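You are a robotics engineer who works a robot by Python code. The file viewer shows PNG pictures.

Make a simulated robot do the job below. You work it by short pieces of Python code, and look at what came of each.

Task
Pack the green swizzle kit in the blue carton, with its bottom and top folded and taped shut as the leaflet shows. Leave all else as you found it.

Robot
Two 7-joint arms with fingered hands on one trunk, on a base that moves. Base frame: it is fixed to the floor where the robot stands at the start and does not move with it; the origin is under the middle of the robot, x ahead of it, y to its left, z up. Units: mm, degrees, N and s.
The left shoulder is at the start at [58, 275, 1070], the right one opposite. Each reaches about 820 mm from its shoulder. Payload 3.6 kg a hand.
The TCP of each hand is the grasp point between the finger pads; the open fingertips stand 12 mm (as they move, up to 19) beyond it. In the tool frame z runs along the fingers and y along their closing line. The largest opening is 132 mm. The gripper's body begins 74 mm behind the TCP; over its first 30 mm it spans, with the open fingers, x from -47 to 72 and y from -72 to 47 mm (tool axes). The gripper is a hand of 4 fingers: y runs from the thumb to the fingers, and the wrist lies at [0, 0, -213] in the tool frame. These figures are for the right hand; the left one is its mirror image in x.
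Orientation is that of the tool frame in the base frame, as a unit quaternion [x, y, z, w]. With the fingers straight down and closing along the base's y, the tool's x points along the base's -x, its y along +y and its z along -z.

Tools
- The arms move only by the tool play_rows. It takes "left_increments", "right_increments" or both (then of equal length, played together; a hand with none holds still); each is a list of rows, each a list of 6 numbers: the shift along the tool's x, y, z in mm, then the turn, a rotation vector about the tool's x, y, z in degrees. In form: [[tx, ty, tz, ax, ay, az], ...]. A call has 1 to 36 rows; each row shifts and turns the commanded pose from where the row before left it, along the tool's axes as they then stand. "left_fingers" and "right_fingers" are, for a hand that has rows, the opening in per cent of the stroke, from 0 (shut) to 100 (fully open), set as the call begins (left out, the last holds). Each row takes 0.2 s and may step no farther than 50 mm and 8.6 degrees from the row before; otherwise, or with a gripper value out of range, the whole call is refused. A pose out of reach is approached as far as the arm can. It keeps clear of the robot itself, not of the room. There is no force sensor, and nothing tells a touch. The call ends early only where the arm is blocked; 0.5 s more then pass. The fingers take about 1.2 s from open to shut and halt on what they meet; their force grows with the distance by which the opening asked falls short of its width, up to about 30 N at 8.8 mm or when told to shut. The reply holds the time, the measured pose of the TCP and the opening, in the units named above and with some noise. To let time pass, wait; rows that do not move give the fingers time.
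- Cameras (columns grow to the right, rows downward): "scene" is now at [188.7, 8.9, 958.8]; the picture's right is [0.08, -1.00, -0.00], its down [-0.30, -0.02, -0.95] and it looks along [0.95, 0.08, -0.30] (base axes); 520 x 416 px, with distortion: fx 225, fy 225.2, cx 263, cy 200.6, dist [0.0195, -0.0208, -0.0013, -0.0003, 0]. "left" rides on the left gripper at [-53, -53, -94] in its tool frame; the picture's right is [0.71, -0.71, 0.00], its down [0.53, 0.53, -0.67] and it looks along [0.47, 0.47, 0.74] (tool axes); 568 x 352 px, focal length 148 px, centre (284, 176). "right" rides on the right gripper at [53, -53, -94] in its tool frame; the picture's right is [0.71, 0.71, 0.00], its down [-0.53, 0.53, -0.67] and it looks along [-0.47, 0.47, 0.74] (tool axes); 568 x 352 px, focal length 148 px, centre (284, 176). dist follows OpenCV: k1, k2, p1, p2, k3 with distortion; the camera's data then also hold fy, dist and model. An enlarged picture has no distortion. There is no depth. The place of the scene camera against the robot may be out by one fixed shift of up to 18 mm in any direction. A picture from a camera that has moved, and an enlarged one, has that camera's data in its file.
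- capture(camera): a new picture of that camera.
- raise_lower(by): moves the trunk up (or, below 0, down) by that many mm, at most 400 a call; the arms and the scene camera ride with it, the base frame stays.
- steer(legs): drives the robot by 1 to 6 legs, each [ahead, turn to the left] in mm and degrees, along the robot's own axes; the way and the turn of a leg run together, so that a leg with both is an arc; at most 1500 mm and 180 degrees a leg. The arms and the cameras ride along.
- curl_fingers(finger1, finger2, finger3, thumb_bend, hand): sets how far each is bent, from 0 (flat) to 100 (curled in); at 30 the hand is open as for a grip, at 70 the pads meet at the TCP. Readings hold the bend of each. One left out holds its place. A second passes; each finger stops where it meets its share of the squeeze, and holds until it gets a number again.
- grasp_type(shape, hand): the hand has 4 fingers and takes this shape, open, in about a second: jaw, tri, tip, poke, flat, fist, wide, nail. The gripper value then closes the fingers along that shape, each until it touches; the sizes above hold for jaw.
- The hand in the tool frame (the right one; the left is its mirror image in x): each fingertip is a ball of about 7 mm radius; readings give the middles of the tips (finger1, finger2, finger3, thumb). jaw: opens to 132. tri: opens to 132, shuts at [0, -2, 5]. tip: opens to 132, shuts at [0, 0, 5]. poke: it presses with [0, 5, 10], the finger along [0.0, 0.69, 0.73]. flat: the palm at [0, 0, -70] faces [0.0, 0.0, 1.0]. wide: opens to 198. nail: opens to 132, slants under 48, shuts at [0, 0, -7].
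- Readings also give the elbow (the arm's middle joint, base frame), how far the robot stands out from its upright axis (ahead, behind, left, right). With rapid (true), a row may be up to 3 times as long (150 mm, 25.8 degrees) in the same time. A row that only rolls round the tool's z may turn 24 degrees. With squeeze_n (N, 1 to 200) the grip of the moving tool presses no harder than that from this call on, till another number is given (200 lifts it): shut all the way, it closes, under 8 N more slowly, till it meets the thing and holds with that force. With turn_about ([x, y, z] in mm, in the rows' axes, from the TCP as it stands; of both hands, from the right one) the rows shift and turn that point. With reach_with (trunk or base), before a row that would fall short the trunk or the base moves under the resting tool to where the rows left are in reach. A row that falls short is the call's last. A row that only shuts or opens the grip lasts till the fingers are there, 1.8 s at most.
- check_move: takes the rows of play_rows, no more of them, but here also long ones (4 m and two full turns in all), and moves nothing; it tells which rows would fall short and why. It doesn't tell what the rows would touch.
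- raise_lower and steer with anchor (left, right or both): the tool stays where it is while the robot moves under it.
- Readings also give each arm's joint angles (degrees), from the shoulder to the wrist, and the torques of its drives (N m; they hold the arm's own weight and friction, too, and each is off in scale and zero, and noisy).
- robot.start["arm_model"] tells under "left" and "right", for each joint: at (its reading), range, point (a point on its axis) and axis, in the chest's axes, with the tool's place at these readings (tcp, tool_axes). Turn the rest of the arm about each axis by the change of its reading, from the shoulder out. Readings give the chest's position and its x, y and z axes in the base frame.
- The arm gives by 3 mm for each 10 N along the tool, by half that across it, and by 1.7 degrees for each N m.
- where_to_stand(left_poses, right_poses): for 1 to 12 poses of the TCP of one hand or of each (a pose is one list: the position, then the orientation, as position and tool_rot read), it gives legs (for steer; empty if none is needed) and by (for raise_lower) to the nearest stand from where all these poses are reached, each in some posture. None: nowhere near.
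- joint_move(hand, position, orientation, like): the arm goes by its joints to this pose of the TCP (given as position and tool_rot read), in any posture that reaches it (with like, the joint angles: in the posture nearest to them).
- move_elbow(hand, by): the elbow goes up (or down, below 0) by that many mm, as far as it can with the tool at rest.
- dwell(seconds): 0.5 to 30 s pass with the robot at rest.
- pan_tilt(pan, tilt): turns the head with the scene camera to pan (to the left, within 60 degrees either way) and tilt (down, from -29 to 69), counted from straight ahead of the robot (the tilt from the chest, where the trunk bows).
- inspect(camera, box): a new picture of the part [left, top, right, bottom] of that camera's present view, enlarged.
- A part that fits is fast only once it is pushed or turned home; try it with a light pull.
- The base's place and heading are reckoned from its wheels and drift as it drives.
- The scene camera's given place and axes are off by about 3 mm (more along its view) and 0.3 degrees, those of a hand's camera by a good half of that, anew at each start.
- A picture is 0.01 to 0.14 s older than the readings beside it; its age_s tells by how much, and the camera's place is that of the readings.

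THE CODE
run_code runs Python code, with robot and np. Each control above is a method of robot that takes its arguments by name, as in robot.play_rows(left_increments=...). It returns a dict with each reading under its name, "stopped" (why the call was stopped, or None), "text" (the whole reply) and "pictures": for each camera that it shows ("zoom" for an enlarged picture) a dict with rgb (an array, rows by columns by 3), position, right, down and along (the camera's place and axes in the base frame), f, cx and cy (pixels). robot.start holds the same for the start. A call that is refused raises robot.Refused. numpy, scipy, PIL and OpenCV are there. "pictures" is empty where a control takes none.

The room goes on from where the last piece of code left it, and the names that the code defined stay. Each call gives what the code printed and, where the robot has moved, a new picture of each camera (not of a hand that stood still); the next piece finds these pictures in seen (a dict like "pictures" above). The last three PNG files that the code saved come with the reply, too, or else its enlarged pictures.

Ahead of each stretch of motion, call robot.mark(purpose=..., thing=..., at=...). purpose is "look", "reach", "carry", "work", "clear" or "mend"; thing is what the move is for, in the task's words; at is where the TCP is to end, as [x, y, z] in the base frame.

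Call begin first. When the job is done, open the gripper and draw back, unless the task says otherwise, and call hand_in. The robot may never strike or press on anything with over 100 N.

Request:
begin()

```text
The code runs in /workdir/runs/start0.
time: 0.0
left_position: [402.1, 117.3, 1068.1]
left_tool_rot: [0.0, 1.0, 0.0, -0.001]
left_width: 131.7
left_shape: jaw
left_bend: [30.0, 30.0, 30.0, 30.0]
left_fingertips: [[-72.8, 0.2, 5.3], [0.9, 73.9, 5.2], [72.8, 0.3, 4.6], [-0.3, -72.4, 5.4]]
left_joint angles: [102.9, 45.6, -52.1, 99.1, -69.4, 112.4, -7.5]
left_joint torques: [13.53, 4.81, 4.26, -1.14, 0.0, 0.07, -0.01]
left_elbow: [340.7, 374.3, 1159.8]
right_position: [468.7, -271.6, 998.0]
right_tool_rot: [0.0, 1.0, 0.0, -0.001]
right_width: 131.7
right_shape: jaw
right_bend: [30.0, 30.0, 30.0, 30.0]
right_fingertips: [[72.5, -0.3, 5.7], [-0.3, 71.3, 5.2], [-72.5, 0.1, 5.1], [-0.3, -73.4, 5.0]]
right_joint angles: [81.4, 60.3, -42.8, 98.2, -83.5, 115.1, 146.8]
right_joint torques: [11.52, 6.82, 4.86, -0.48, -0.01, 0.04, 0.02]
right_elbow: [301.3, -474.7, 1089.1]
trunk travel left (down, up): [-325.0, 351.0]
robot x, y, heading: [1.5, -0.8, 0.3]
stands out: [549.0, 250.0, 442.0, 547.0]
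chest position: [17.5, -0.8, 1047.6]
chest axes: [[0.9969, 0.0, -0.0789], [0.0, 1.0, 0.0], [0.0789, 0.0, 0.9969]]
head pan, tilt: [4.6, 17.4]
at 0 s; pictures: scene, right, left
```

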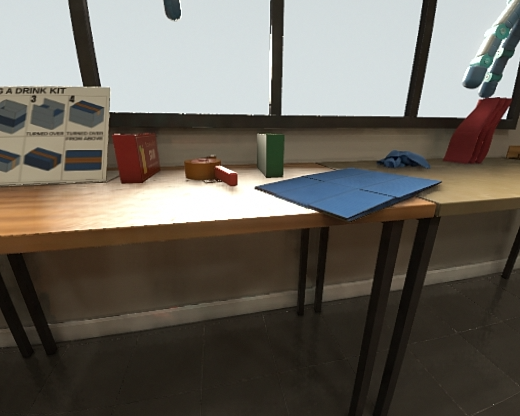

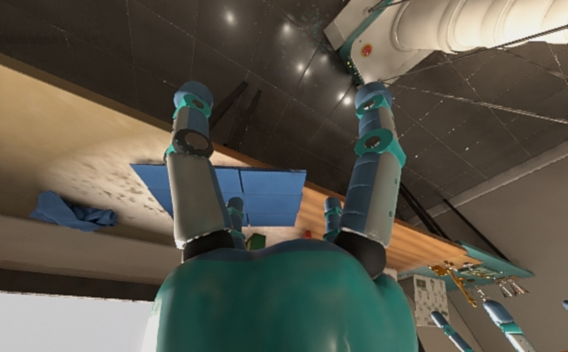

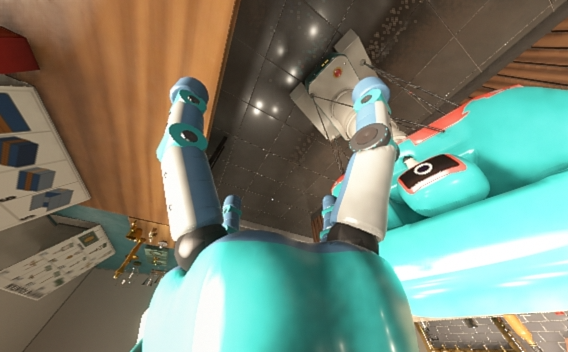

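```python
import numpy as np, json
from PIL import Image
print(robot.start.keys())
print(robot.start['arm_model'])
def save(p,name,scale=1):
    im=Image.fromarray(np.asarray(p['rgb']).astype(np.uint8))
    if scale!=1: im=im.resize((int(im.width*scale),int(im.height*scale)),Image.LANCZOS)
    im.save(name)
r=robot.inspect(camera='scene',box=[0,80,120,190]); save(r['pictures']['zoom'],'a.png')
print(r['text'])
r=robot.inspect(camera='scene',box=[100,110,300,210]); save(r['pictures']['zoom'],'b.png')
r=robot.inspect(camera='scene',box=[240,130,460,240]); save(r['pictures']['zoom'],'c.png')
print({k:v for k,v in r['pictures']['zoom'].items() if k!='rgb'})
```

```text
dict_keys(['stopped', 'text', 'time', 'left_position', 'left_tool_rot', 'left_width', 'left_shape', 'left_bend', 'left_fingertips', 'left_joint angles', 'left_joint torques', 'left_elbow', 'right_position', 'right_tool_rot', 'right_width', 'right_shape', 'right_bend', 'right_fingertips', 'right_joint angles', 'right_joint torques', 'right_elbow', 'trunk travel left (down, up)', 'robot x, y, heading', 'stands out', 'chest position', 'chest axes', 'head pan, tilt', 'pictures', 'arm_model'])
{'left': {'at': [102.92, 45.63, -52.12, 99.13, -69.38, 112.4, -7.45], 'range': [[-66.0, 170.0], [-23.0, 147.0], [-147.0, 147.0], [2.0, 144.0], [-164.0, 164.0], [-115.0, 115.0], [-172.0, 172.0]], 'point': [[18.8, 214.6, 1.4], [38.4, 275.4, 25.0], [118.6, 312.5, 55.8], [312.3, 374.0, 140.8], [346.3, 296.9, 188.2], [363.9, 117.4, 264.4], [368.3, 117.4, 209.6]], 'axis': [[0.0003, -0.9553, -0.2955], [-0.2245, -0.288, 0.9309], [-0.8567, -0.3969, -0.3294], [0.4623, -0.3077, -0.8316], [-0.0899, 0.9168, -0.3892], [0.9885, 0.13, 0.0779], [-0.0785, -0.0002, 0.9969]], 'slides': [False, False, False, False, False, False, False], 'tcp': [380.7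, 117.4, 52.2], 'tool_axes': [[-0.9969, -0.0003, -0.0785], [-0.0003, 1.0, 0.0002], [0.0785, 0.0002, -0.9969]]}, 'right': {'at': [81.38, 60.34, -42.81, 98.17, -83.5, 115.07, 146.82], 'range': [[-66.0, 170.0], [-23.0, 147.0], [-147.0, 147.0], [2.0, 144.0], [-164.0, 164.0], [-115.0, 115.0], [-172.0, 172.0]], 'point': [[18.8, -214.6, 1.4], [38.7, -277.5, 17.8], [106.2, -341.7, 27.0], [280.3, -472.0, 62.5], [345.9, -419.2, 109.9], [436.1, -270.7, 200.3], [440.5, -270.7, 145.4]], 'axis': [[-0.0003, -0.9553, 0.2955], [-0.1489, -0.2922, -0.9447], [0.7212, -0.6857, 0.0985], [-0.3951, -0.2904, 0.8715], [0.4607, 0.7581, 0.4615], [-0.8344, 0.5472, -0.066], [0.0789, 0.0, -0.9969]], 'slides': [False, False, False, False, False, False, False], 'tcp': [452.9, -270.7, -12.0], 'tool_axes': [[-0.9969, -0.0001, -0.0789], [-0.0001, 1.0, 0.0], [0.0789, 0.0, -0.9969]]}}
3.69 times; it has an f, cx and cy of its own
{'position': array([188.7,   8.9, 958.8]), 'right': array([ 8.020e-02, -9.968e-01, -1.000e-04]), 'down': array([-0.299 , -0.024 , -0.9539]), 'along': array([ 0.9509,  0.0766, -0.3   ]), 'f': 532.6, 'cx': 54.2, 'cy': 244.9, 'age_s': 0.042}
at 0 s; pictures: a.png, b.png, c.png
```

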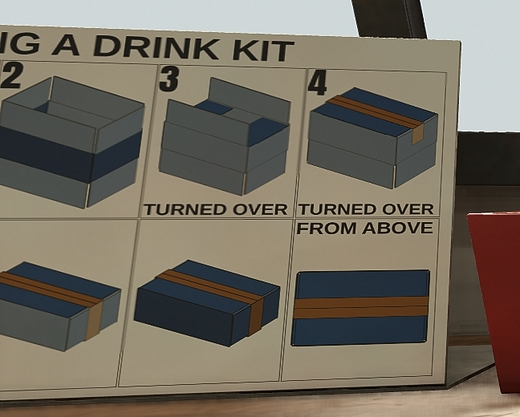

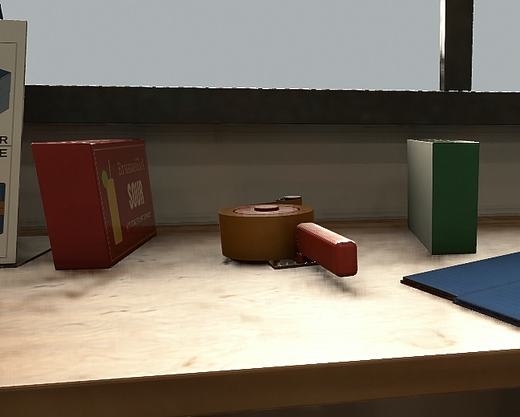

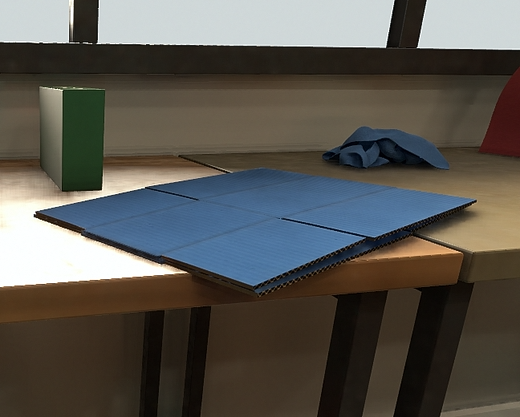

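```python
robot.mark(purpose='look',thing='leaflet',at=[402,117,1068])
r=robot.pan_tilt(pan=40,tilt=12)
print(r['text'])
p=r['pictures'].get('scene') or robot.capture(camera='scene')['pictures']['scene']
save(p,'a.png',2)
```

```text
time: 1.4
left_position: [402.2, 117.2, 1067.7]
left_tool_rot: [0.0, 1.0, 0.0, -0.001]
left_width: 131.7
left_shape: jaw
left_bend: [30.0, 30.0, 30.0, 30.0]
left_fingertips: [[-72.8, 0.2, 5.3], [0.9, 73.9, 5.2], [72.8, 0.3, 4.6], [-0.3, -72.4, 5.4]]
left_joint angles: [102.9, 45.6, -52.1, 99.1, -69.4, 112.4, -7.5]
left_joint torques: [13.4, 5.0, 4.55, -0.97, 0.0, 0.07, 0.02]
left_elbow: [340.7, 374.3, 1159.8]
right_position: [468.7, -271.7, 998.2]
right_tool_rot: [0.0, 1.0, 0.0, -0.001]
right_width: 131.7
right_shape: jaw
right_bend: [30.0, 30.0, 30.0, 30.0]
right_fingertips: [[72.5, -0.3, 5.7], [-0.3, 71.3, 5.2], [-72.5, 0.1, 5.1], [-0.3, -73.4, 5.0]]
right_joint angles: [81.4, 60.3, -42.8, 98.1, -83.5, 115.1, 146.8]
right_joint torques: [11.39, 6.88, 4.76, -0.45, 0.01, 0.06, 0.03]
right_elbow: [301.3, -474.7, 1089.1]
trunk travel left (down, up): [-325.0, 351.0]
robot x, y, heading: [1.5, -0.8, 0.3]
stands out: [549.0, 250.0, 442.0, 547.0]
chest position: [17.5, -0.8, 1047.6]
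chest axes: [[0.9969, 0.0, -0.0789], [0.0, 1.0, 0.0], [0.0789, 0.0, 0.9969]]
head pan, tilt: [39.9, 12.1]
at 1 s; pictures: scene, a.png
```

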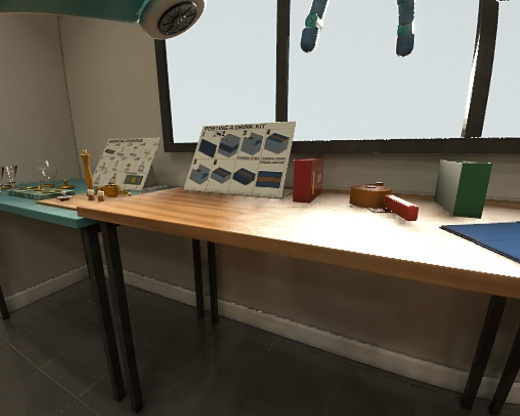

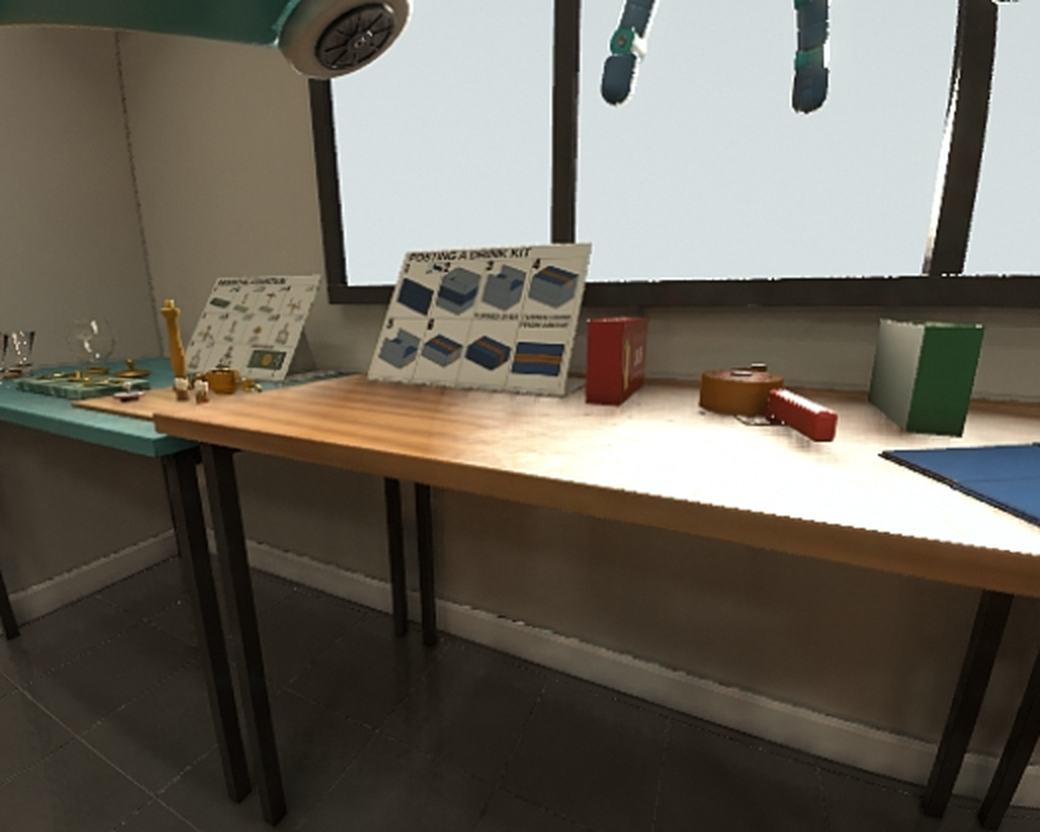

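```python
def zoom(cam,box,name,scale=2):
    r=robot.inspect(camera=cam,box=box); p=r['pictures']['zoom']; save(p,name,scale); return p
S0=robot.start['pictures']['scene']
S1=seen['scene']
zoom('scene',[180,112,300,204],'a.png',2)
zoom('scene',[188,120,258,165],'b.png',2)
zoom('scene',[180,155,250,200],'c.png',2)
```

```text
at 1 s; pictures: a.png, b.png, c.png
```

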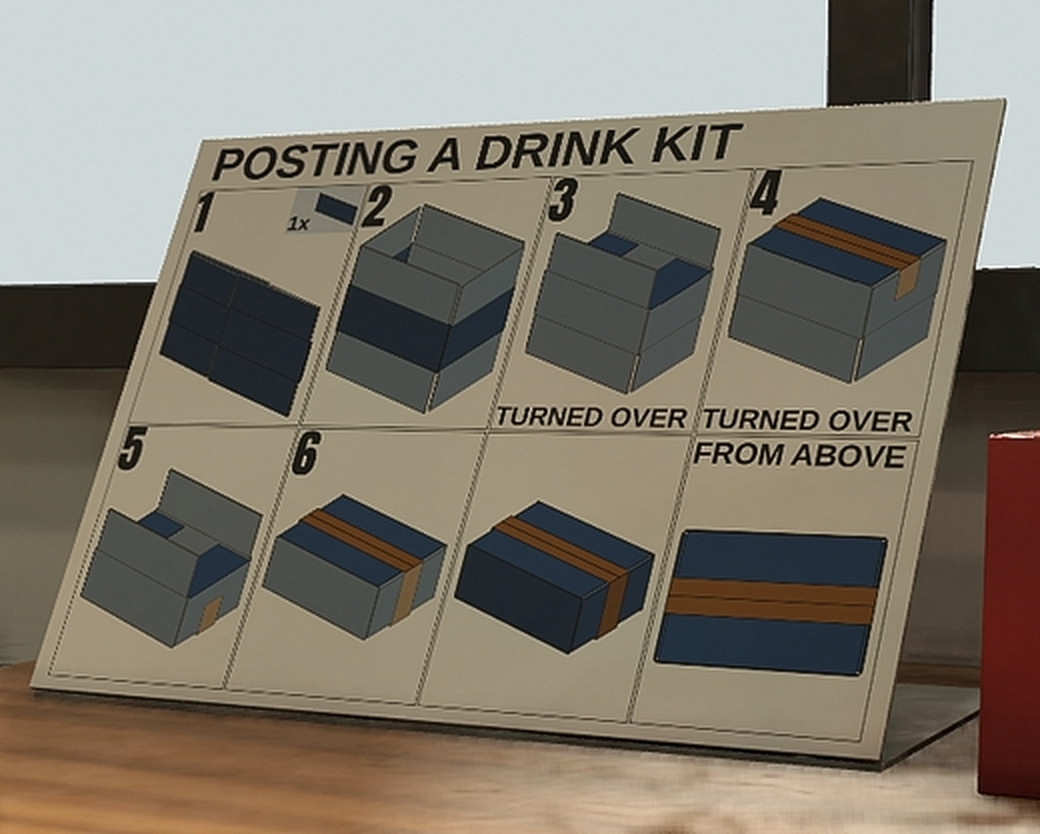

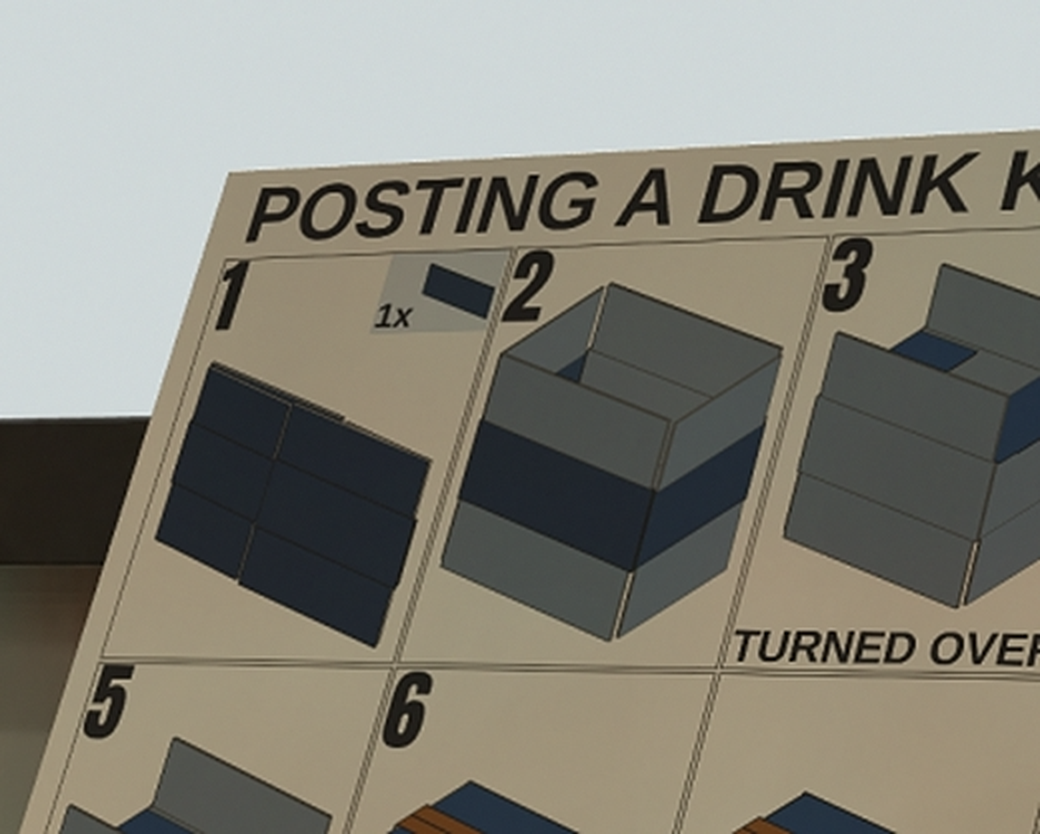

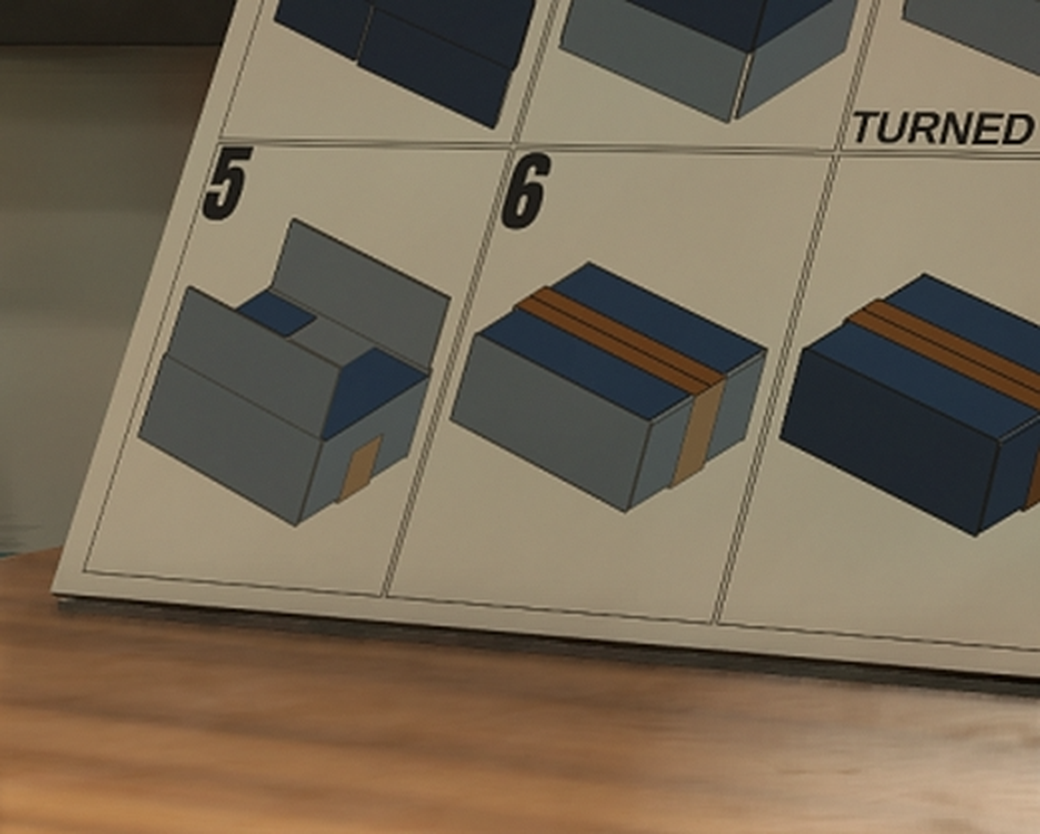

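```python
Z1=zoom('scene',[345,170,425,230],'a.png',2)
Z2=zoom('scene',[425,150,520,230],'b.png',2)
Z3=zoom('scene',[240,125,310,200],'c.png',2)
print({k:v for k,v in S1.items() if k!='rgb'})
```

```text
{'position': array([163.6,  71.1, 969.1]), 'right': array([ 6.414e-01, -7.672e-01, -7.000e-04]), 'down': array([-0.1617, -0.1343, -0.9777]), 'along': array([ 0.75  ,  0.6272, -0.2102]), 'f': 225.0, 'cx': 263.0, 'cy': 200.6, 'fy': 225.2, 'dist': array([ 0.0195, -0.0208, -0.0013, -0.0003,  0.    ]), 'model': 'radial', 'age_s': 0.052}
at 1 s; pictures: a.png, b.png, c.png
```

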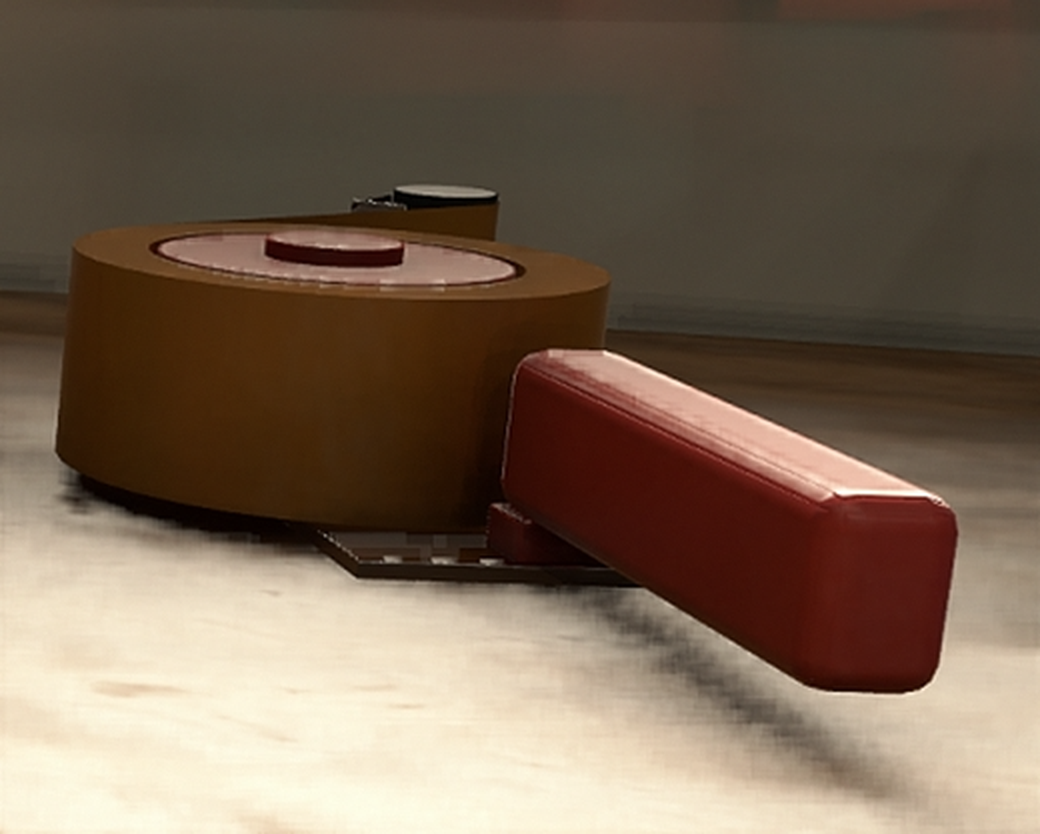

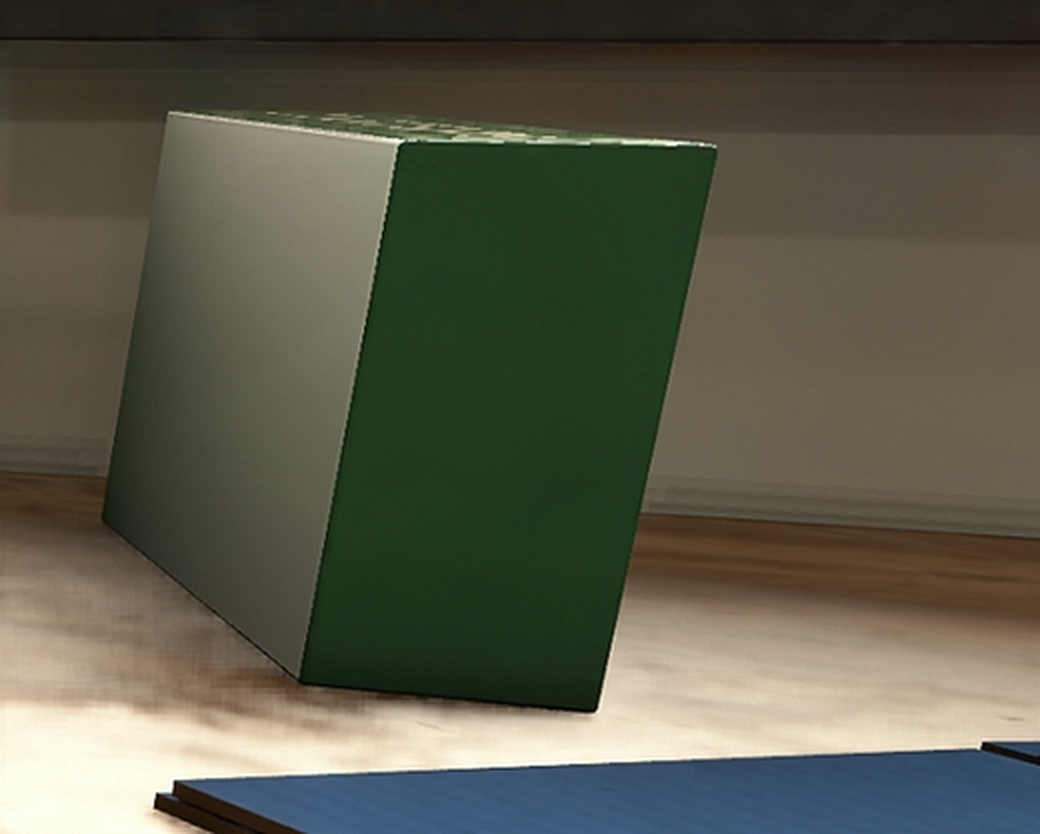

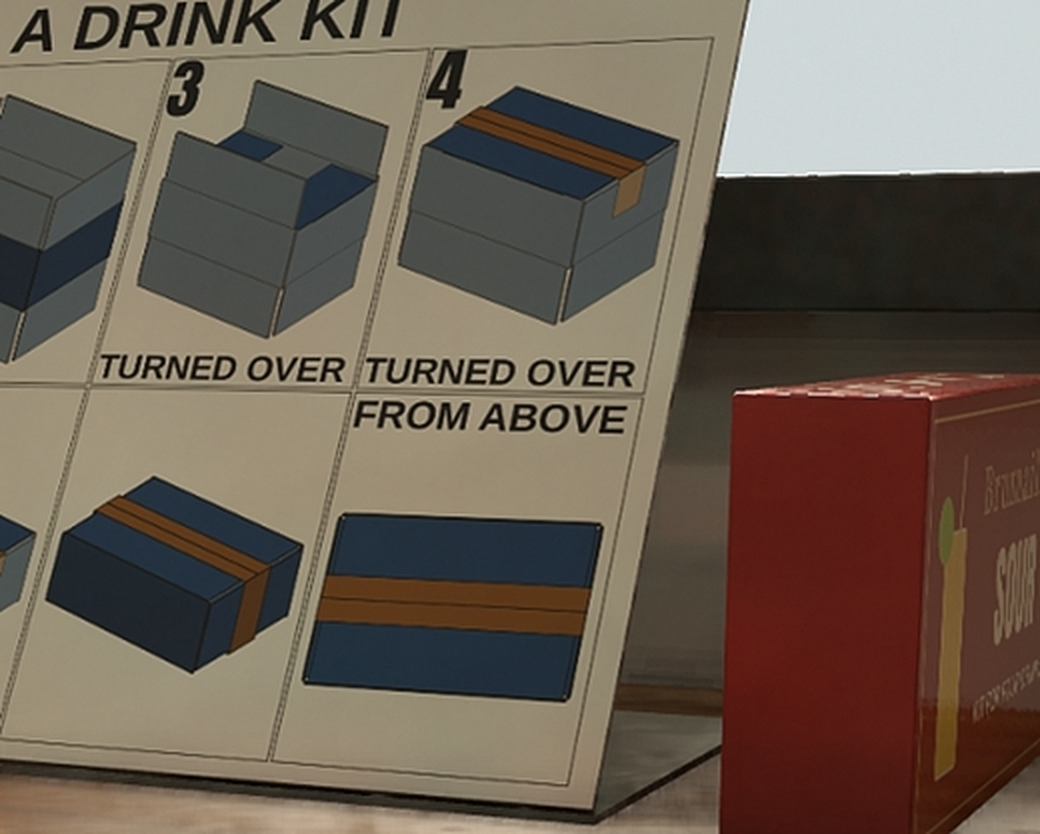

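```python
robot.mark(purpose='look',thing='carton, tape gun and kit',at=[402,117,1400])
r=robot.raise_lower(by=340)
r=robot.pan_tilt(pan=0,tilt=38)
print(r['text'])
S2=robot.capture(camera='scene')['pictures']['scene']
save(S2,'a.png',2)
print({k:v for k,v in S2.items() if k!='rgb'})
```

```text
time: 7.6
left_position: [402.0, 116.8, 1408.0]
left_tool_rot: [0.0, 1.0, 0.0, -0.001]
left_width: 131.7
left_shape: jaw
left_bend: [30.0, 30.0, 30.0, 30.0]
left_fingertips: [[-72.8, 0.2, 5.3], [0.9, 73.9, 5.2], [72.8, 0.3, 4.6], [-0.3, -72.4, 5.4]]
left_joint angles: [97.8, 43.0, -52.0, 95.4, -71.9, 113.2, -10.7]
left_joint torques: [14.49, 5.19, 3.97, -0.94, 0.01, 0.06, 0.1]
left_elbow: [323.3, 368.7, 1499.1]
right_position: [469.4, -270.1, 1335.8]
right_tool_rot: [0.0, 1.0, 0.0, -0.001]
right_width: 131.7
right_shape: jaw
right_bend: [30.0, 30.0, 30.0, 30.0]
right_fingertips: [[72.5, -0.3, 5.7], [-0.3, 71.3, 5.2], [-72.5, 0.1, 5.1], [-0.3, -73.4, 5.0]]
right_joint angles: [81.8, 59.9, -50.9, 94.0, -82.2, 110.4, 143.4]
right_joint torques: [11.87, 6.58, 5.1, -0.66, 0.01, 0.07, 0.02]
right_elbow: [283.8, -468.5, 1446.2]
trunk travel left (down, up): [-665.0, 11.0]
robot x, y, heading: [1.5, -0.8, 0.3]
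stands out: [549.0, 250.0, 438.0, 542.0]
chest position: [0.2, 0.6, 1388.1]
chest axes: [[1.0, 0.0, -0.0006], [0.0, 1.0, 0.0], [0.0006, 0.0, 1.0]]
head pan, tilt: [0.1, 38.1]
{'position': array([1.7670e+02, 2.0000e-01, 1.2659e+03]), 'right': array([ 0.0017, -1.    ,  0.    ]), 'down': array([-0.6173, -0.001 , -0.7867]), 'along': array([ 0.7867,  0.0013, -0.6173]), 'f': 225.0, 'cx': 263.0, 'cy': 200.6, 'fy': 225.2, 'dist': array([ 0.0195, -0.0208, -0.0013, -0.0003,  0.    ]), 'model': 'radial', 'age_s': 0.046}
at 8 s; pictures: scene, right, left, a.png
```

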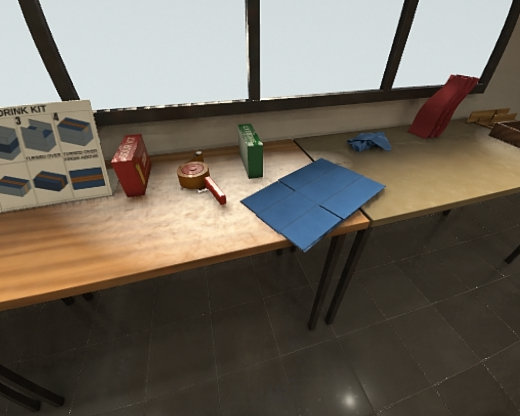

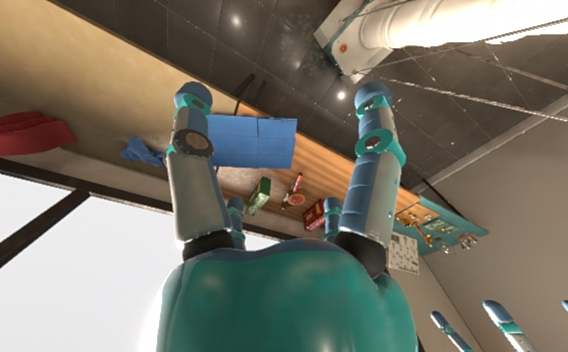

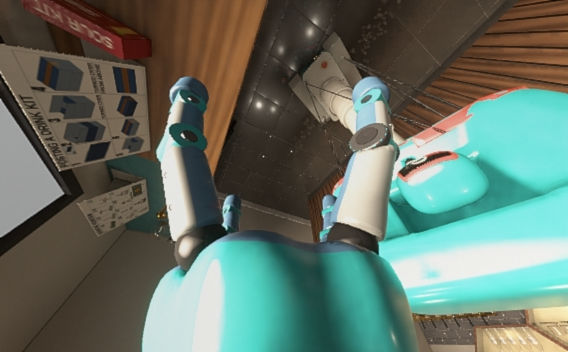

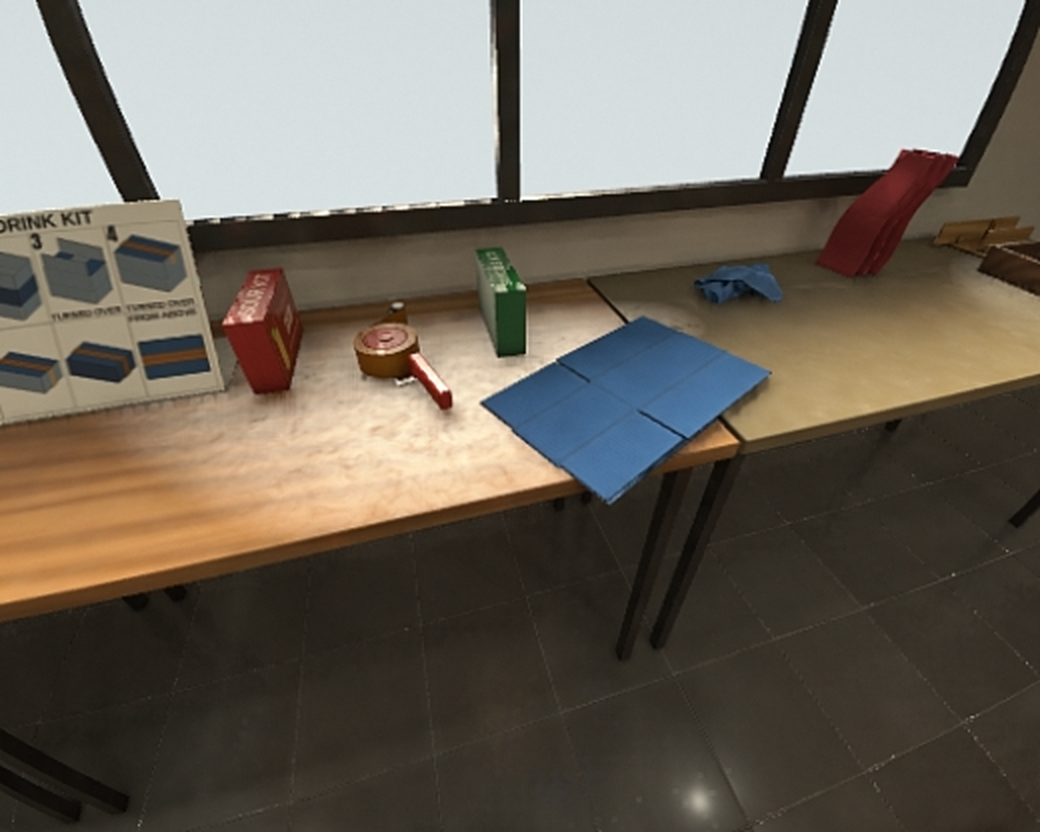

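```python
Z4=zoom('scene',[232,140,392,268],'a.png',2)
Z5=zoom('scene',[160,140,250,212],'b.png',2)
Z6=zoom('scene',[205,115,295,187],'c.png',2)
```

```text
at 8 s; pictures: a.png, b.png, c.png
```

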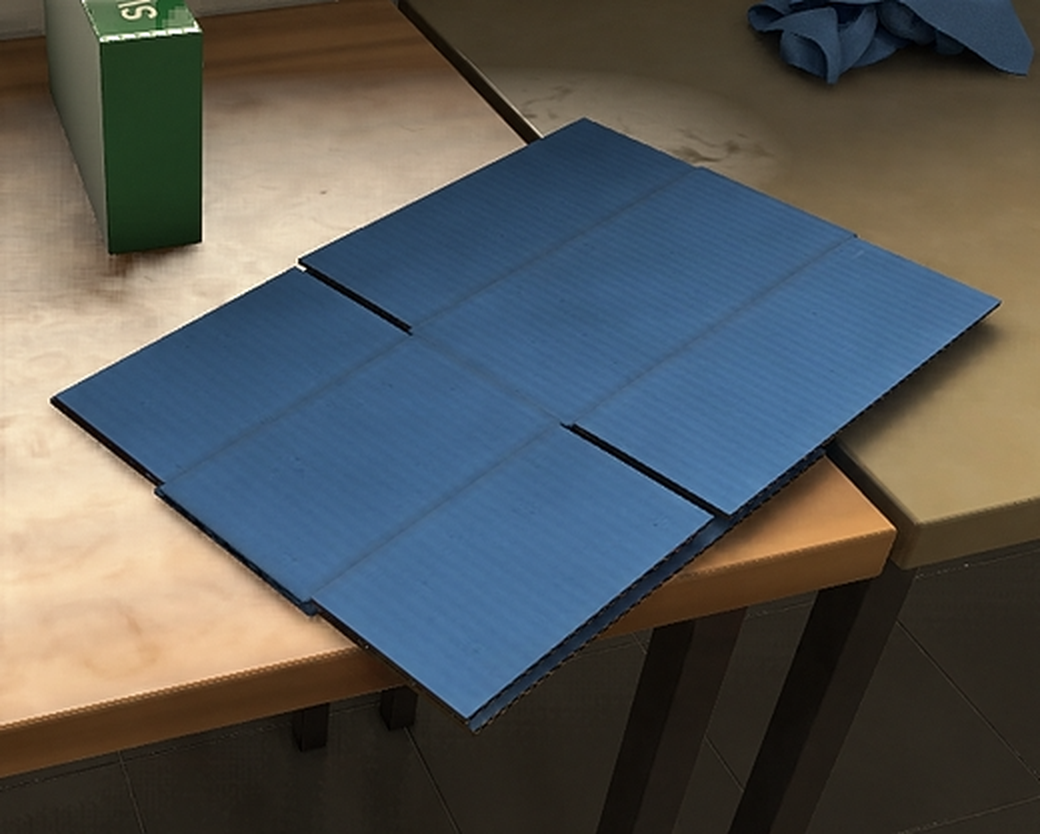

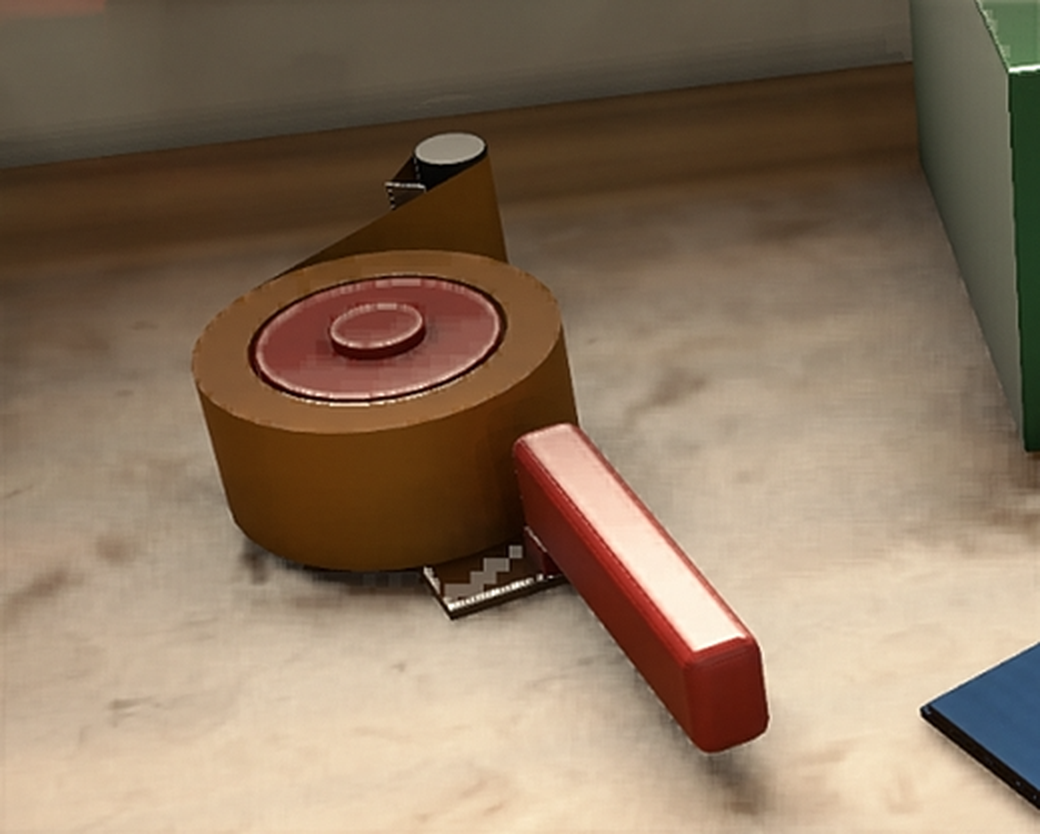

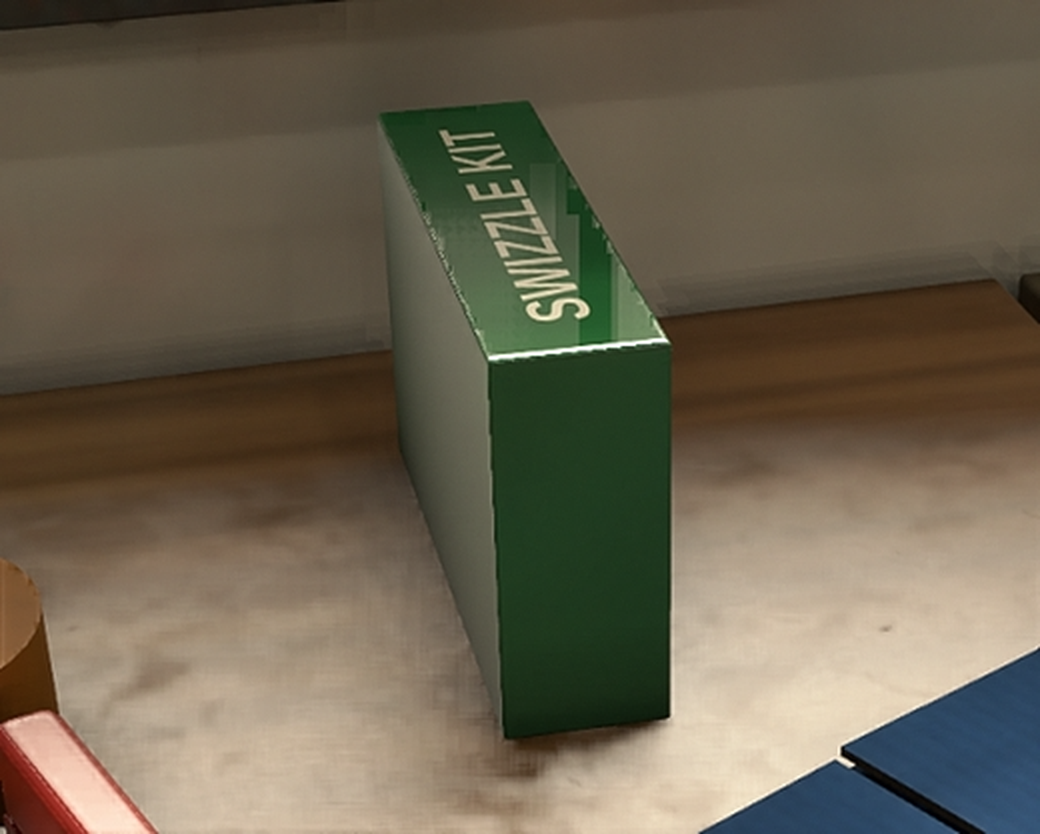

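```python
import cv2
np.set_printoptions(precision=1,suppress=True,linewidth=160)
def ray(p,u,v,s=2):
    # u,v in saved image of scale s
    u=(u+0.5)/s-0.5; v=(v+0.5)/s-0.5
    if 'dist' in p and p['dist'] is not None:
        K=np.array([[p['f'],0,p['cx']],[0,p.get('fy',p['f']),p['cy']],[0,0,1]])
        x,y=cv2.undistortPoints(np.array([[[u,v]]],float),K,np.array(p['dist']))[0,0]
    else:
        x=(u-p['cx'])/p['f']; y=(v-p['cy'])/p['f']
    d=x*np.array(p['right'])+y*np.array(p['down'])+np.array(p['along'])
    return np.array(p['position'],float),d/np.linalg.norm(d)
def onz(p,u,v,z,s=2):
    o,d=ray(p,u,v,s); return o+d*(z-o[2])/d[2]
def onplane(p,u,v,P,n,s=2):
    o,d=ray(p,u,v,s); n=np.array(n,float); return o+d*((np.array(P)-o)@n)/(d@n)
def tri(*obs):
    A=np.zeros((3,3));b=np.zeros(3);rs=[]
    for ob in obs:
        o,d=ray(*ob); M=np.eye(3)-np.outer(d,d); A+=M;b+=M@o; rs.append((o,M))
    X=np.linalg.solve(A,b)
    return X,[round(float(np.linalg.norm(M@(X-o))),1) for o,M in rs]
def proj(p,X,s=2):
    X=np.atleast_2d(np.array(X,float))-np.array(p['position'])
    c=np.stack([X@np.array(p['right']),X@np.array(p['down']),X@np.array(p['along'])],1)
    x=c[:,0]/c[:,2];y=c[:,1]/c[:,2]
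    if 'dist' in p and p['dist'] is not None:
        k1,k2,p1,p2,k3=p['dist'];r2=x*x+y*y;rad=1+k1*r2+k2*r2**2+k3*r2**3
        x,y=x*rad+2*p1*x*y+p2*(r2+2*x*x),y*rad+p1*(r2+2*y*y)+2*p2*x*y
    u=x*p['f']+p['cx'];v=y*p.get('fy',p['f'])+p['cy']
    return np.stack([(u+.5)*s-.5,(v+.5)*s-.5],1)
print('kit')
for a,b in [((302,683),(505,739)),((598,712),(670,717)),((399,142),(489,358)),((717,146),(670,342)),((168,112),(379,113)),((103,520),(401,455))]:
    print(tri((Z2,*a),(Z6,*b)))
print('carton corner',tri((Z2,175,781),(Z4,53,398)), tri((Z2,982,744),(Z4,300,260)))
print('plate corner',tri((Z1,358,577),(Z5,453,618)))
print('roller top',tri((Z1,446,191),(Z5,450,148)))
print('hub top',tri((Z1,334,241),(Z5,377,325)))
```

```text
kit
(array([885.1,  54.7, 812.3]), [0.2, 0.2])
(array([898.7,   1.6, 812.1]), [0.1, 0.1])
(array([887.3,  54.7, 942.2]), [0.5, 0.5])
(array([897.3,   1.7, 942.6]), [0.2, 0.2])
(array([1089.9,  105.3,  942.1]), [0.9, 0.9])
(array([1083.5,  105. ,  813.3]), [0.7, 0.7])
carton corner (array([743.2,  74.6, 819.6]), [0.0, 0.0]) (array([861.4, -52.1, 824.1]), [0.5, 0.5])
plate corner (array([794. , 218.6, 812.5]), [0.9, 0.9])
roller top (array([985.1, 252.5, 869. ]), [0.8, 0.8])
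hub top (array([863.5, 247. , 870.7]), [1.0, 1.0])
at 8 s; pictures: none, as the robot has not moved
```

```python
TZ=812
pts={'A farleft':(53,398),'B slot far':(298,265),'C far':(584,118),'D':(700,167),'E':(857,235),'F right':(1000,302),'G slot near':(720,514),'H near':(468,719),'I':(316,600),'J':(158,486),'slot far in':(411,330),'slot near in':(566,423)}
P={}
for k,v in pts.items():
    P[k]=onz(Z4,*v,821); print(k,P[k])
def d(a,b): 
    v=P[b]-P[a]; return round(np.linalg.norm(v),1), round(np.degrees(np.arctan2(v[1],v[0])),1)
for a,b in [('A farleft','B slot far'),('B slot far','C far'),('C far','D'),('D','E'),('E','F right'),('H near','G slot near'),('G slot near','F right'),('H near','I'),('I','J'),('J','A farleft'),('slot far in','slot near in'),('B slot far','slot far in'),('G slot near','slot near in'),('H near','A farleft'),('H near','F right')]:
    print(a,b,d(a,b))
print('table edge',onz(Z4,0,725,TZ),onz(Z4,893,530,TZ),onz(S2,0,605,TZ),onz(S2,585,279,TZ),onz(S2,300,313,TZ))
print('table 2',onz(Z4,915,525,TZ),onz(Z4,1039,497,TZ))
print('red kit',onz(S2,254,393,TZ),onz(S2,291,388,TZ), 'leaflet',onz(S2,225,391,TZ))
Z7=zoom('scene',[275,200,355,264],'a.png',2)
Z8=zoom('scene',[232,180,312,244],'b.png',2)
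Z9=zoom('scene',[315,150,395,214],'c.png',2)
```

```text
A farleft [741.4  74.4 821. ]
B slot far [860.8 -51.6 821. ]
C far [1035.  -245.4  821. ]
D [ 971.  -303.5  821. ]
E [ 892.6 -372.4  821. ]
F right [ 825.3 -425.3  821. ]
G slot near [ 658.4 -229.6  821. ]
H near [ 542.7 -101.   821. ]
I [605.4 -46.4 821. ]
J [676.7  21.3 821. ]
slot far in [ 799.  -107.4  821. ]
slot near in [ 722.5 -173.4  821. ]
A farleft B slot far (np.float64(173.6), np.float64(-46.6))
B slot far C far (np.float64(260.6), np.float64(-48.0))
C far D (np.float64(86.5), np.float64(-137.8))
D E (np.float64(104.3), np.float64(-138.7))
E F right (np.float64(85.7), np.float64(-141.8))
H near G slot near (np.float64(172.9), np.float64(-48.0))
G slot near F right (np.float64(257.2), np.float64(-49.6))
H near I (np.float64(83.1), np.float64(41.1))
I J (np.float64(98.4), np.float64(43.5))
J A farleft (np.float64(83.7), np.float64(39.4))
slot far in slot near in (np.float64(101.0), np.float64(-139.3))
B slot far slot far in (np.float64(83.3), np.float64(-137.9))
G slot near slot near in (np.float64(85.2), np.float64(41.3))
H near A farleft (np.float64(265.1), np.float64(41.4))
H near F right (np.float64(430.1), np.float64(-48.9))
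table edge [546.9  79.7 812. ] [ 657.7 -309.   812. ] [406.3 554.4 812. ] [1250.4 -144.   812. ] [1064.7  492.3  812. ]
table 2 [ 661.  -320.1  812. ] [ 679.9 -384.4  812. ]
red kit [777.3 455.1 812. ] [791.6 399.6 812. ] leaflet [782.6 506.1 812. ]
at 8 s; pictures: a.png, b.png, c.png
```

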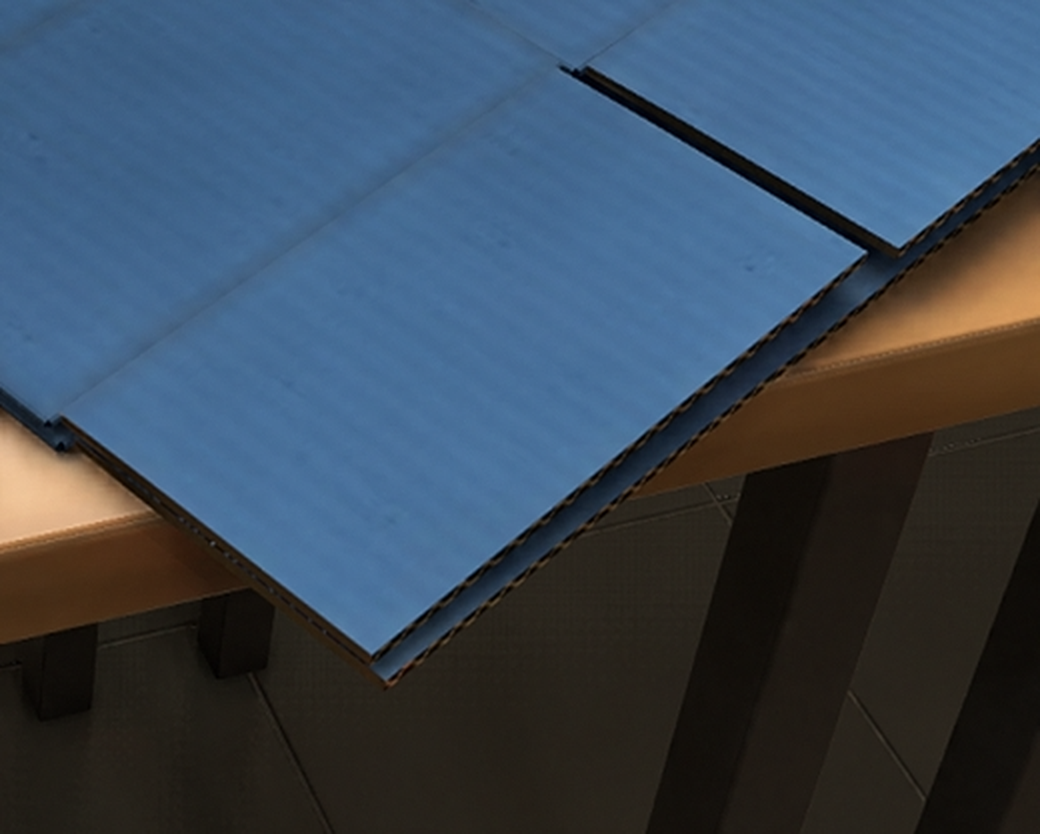

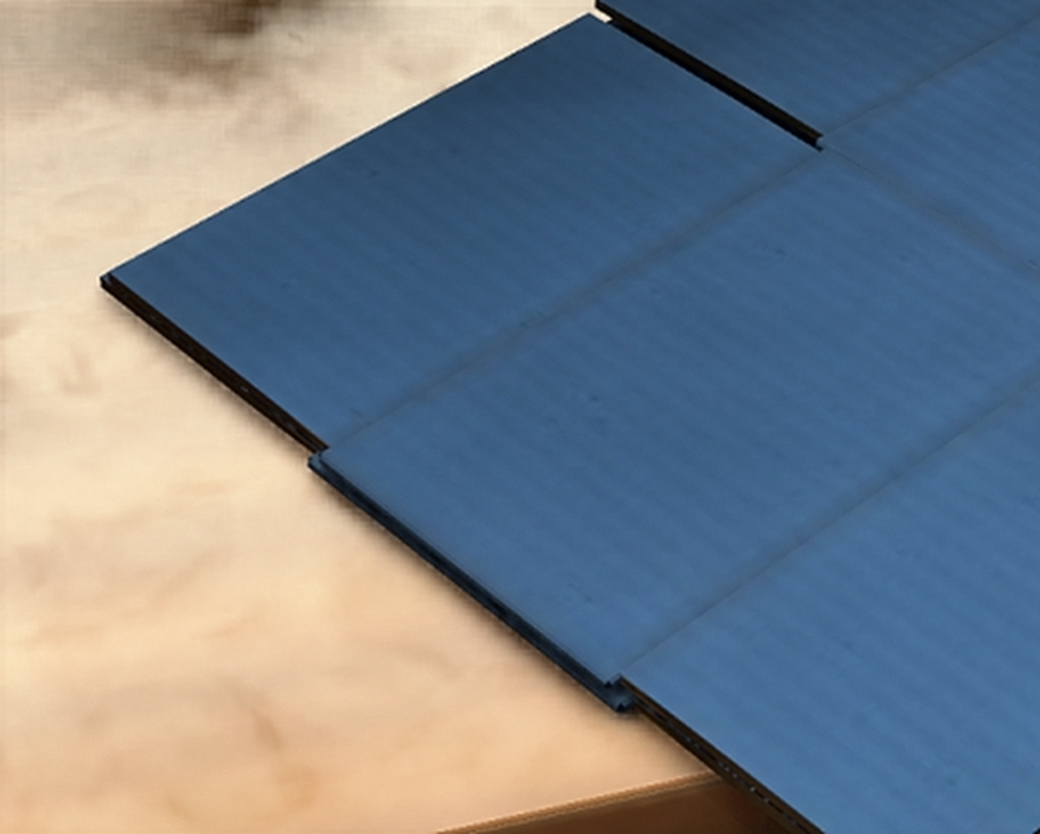

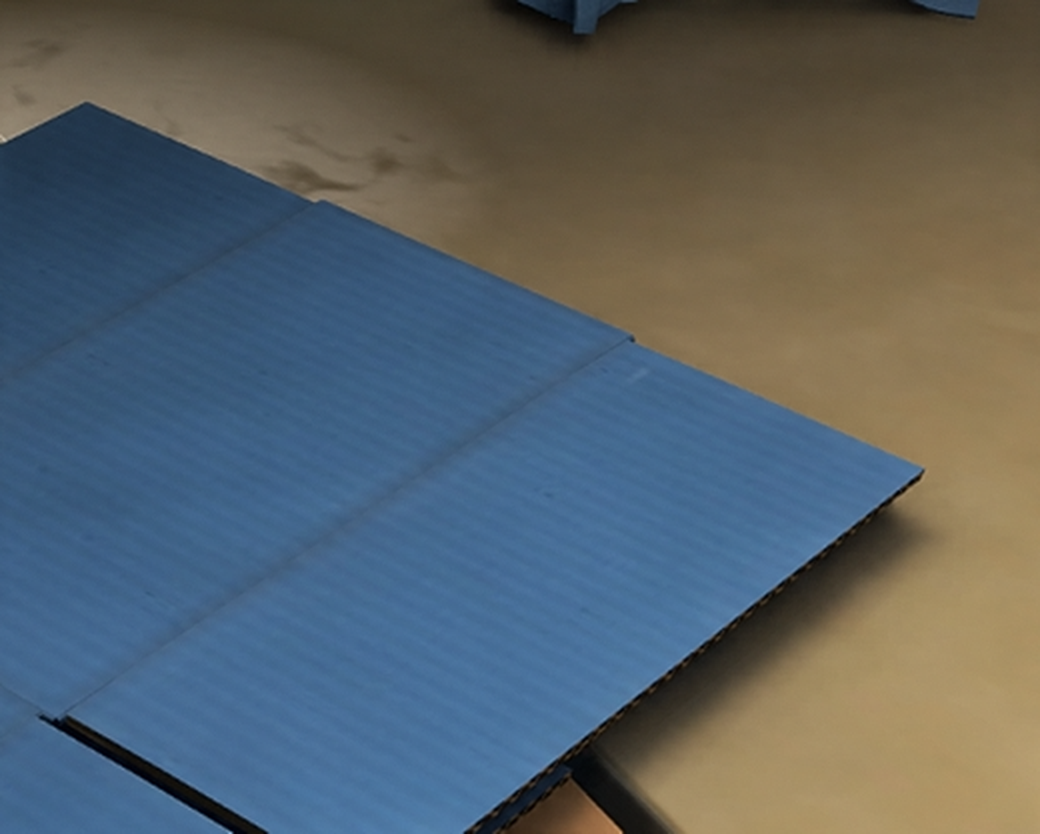

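```python
R1=zoom('right',[200,95,310,185],'a.png',2)
R2=zoom('right',[240,160,340,235],'b.png',2)
R3=zoom('right',[290,0,420,100],'c.png',2)
print({k:v for k,v in R1.items() if k!='rgb'}, R1['rgb'].shape)
```

```text
{'position': array([ 416.9, -324.2, 1430.8]), 'right': array([-0.7,  0.7,  0. ]), 'down': array([0.5, 0.5, 0.7]), 'along': array([ 0.5,  0.5, -0.7]), 'f': 580.6, 'cx': 397.4, 'cy': 316.8, 'age_s': 0.043} (352, 568, 3)
at 8 s; pictures: a.png, b.png, c.png
```

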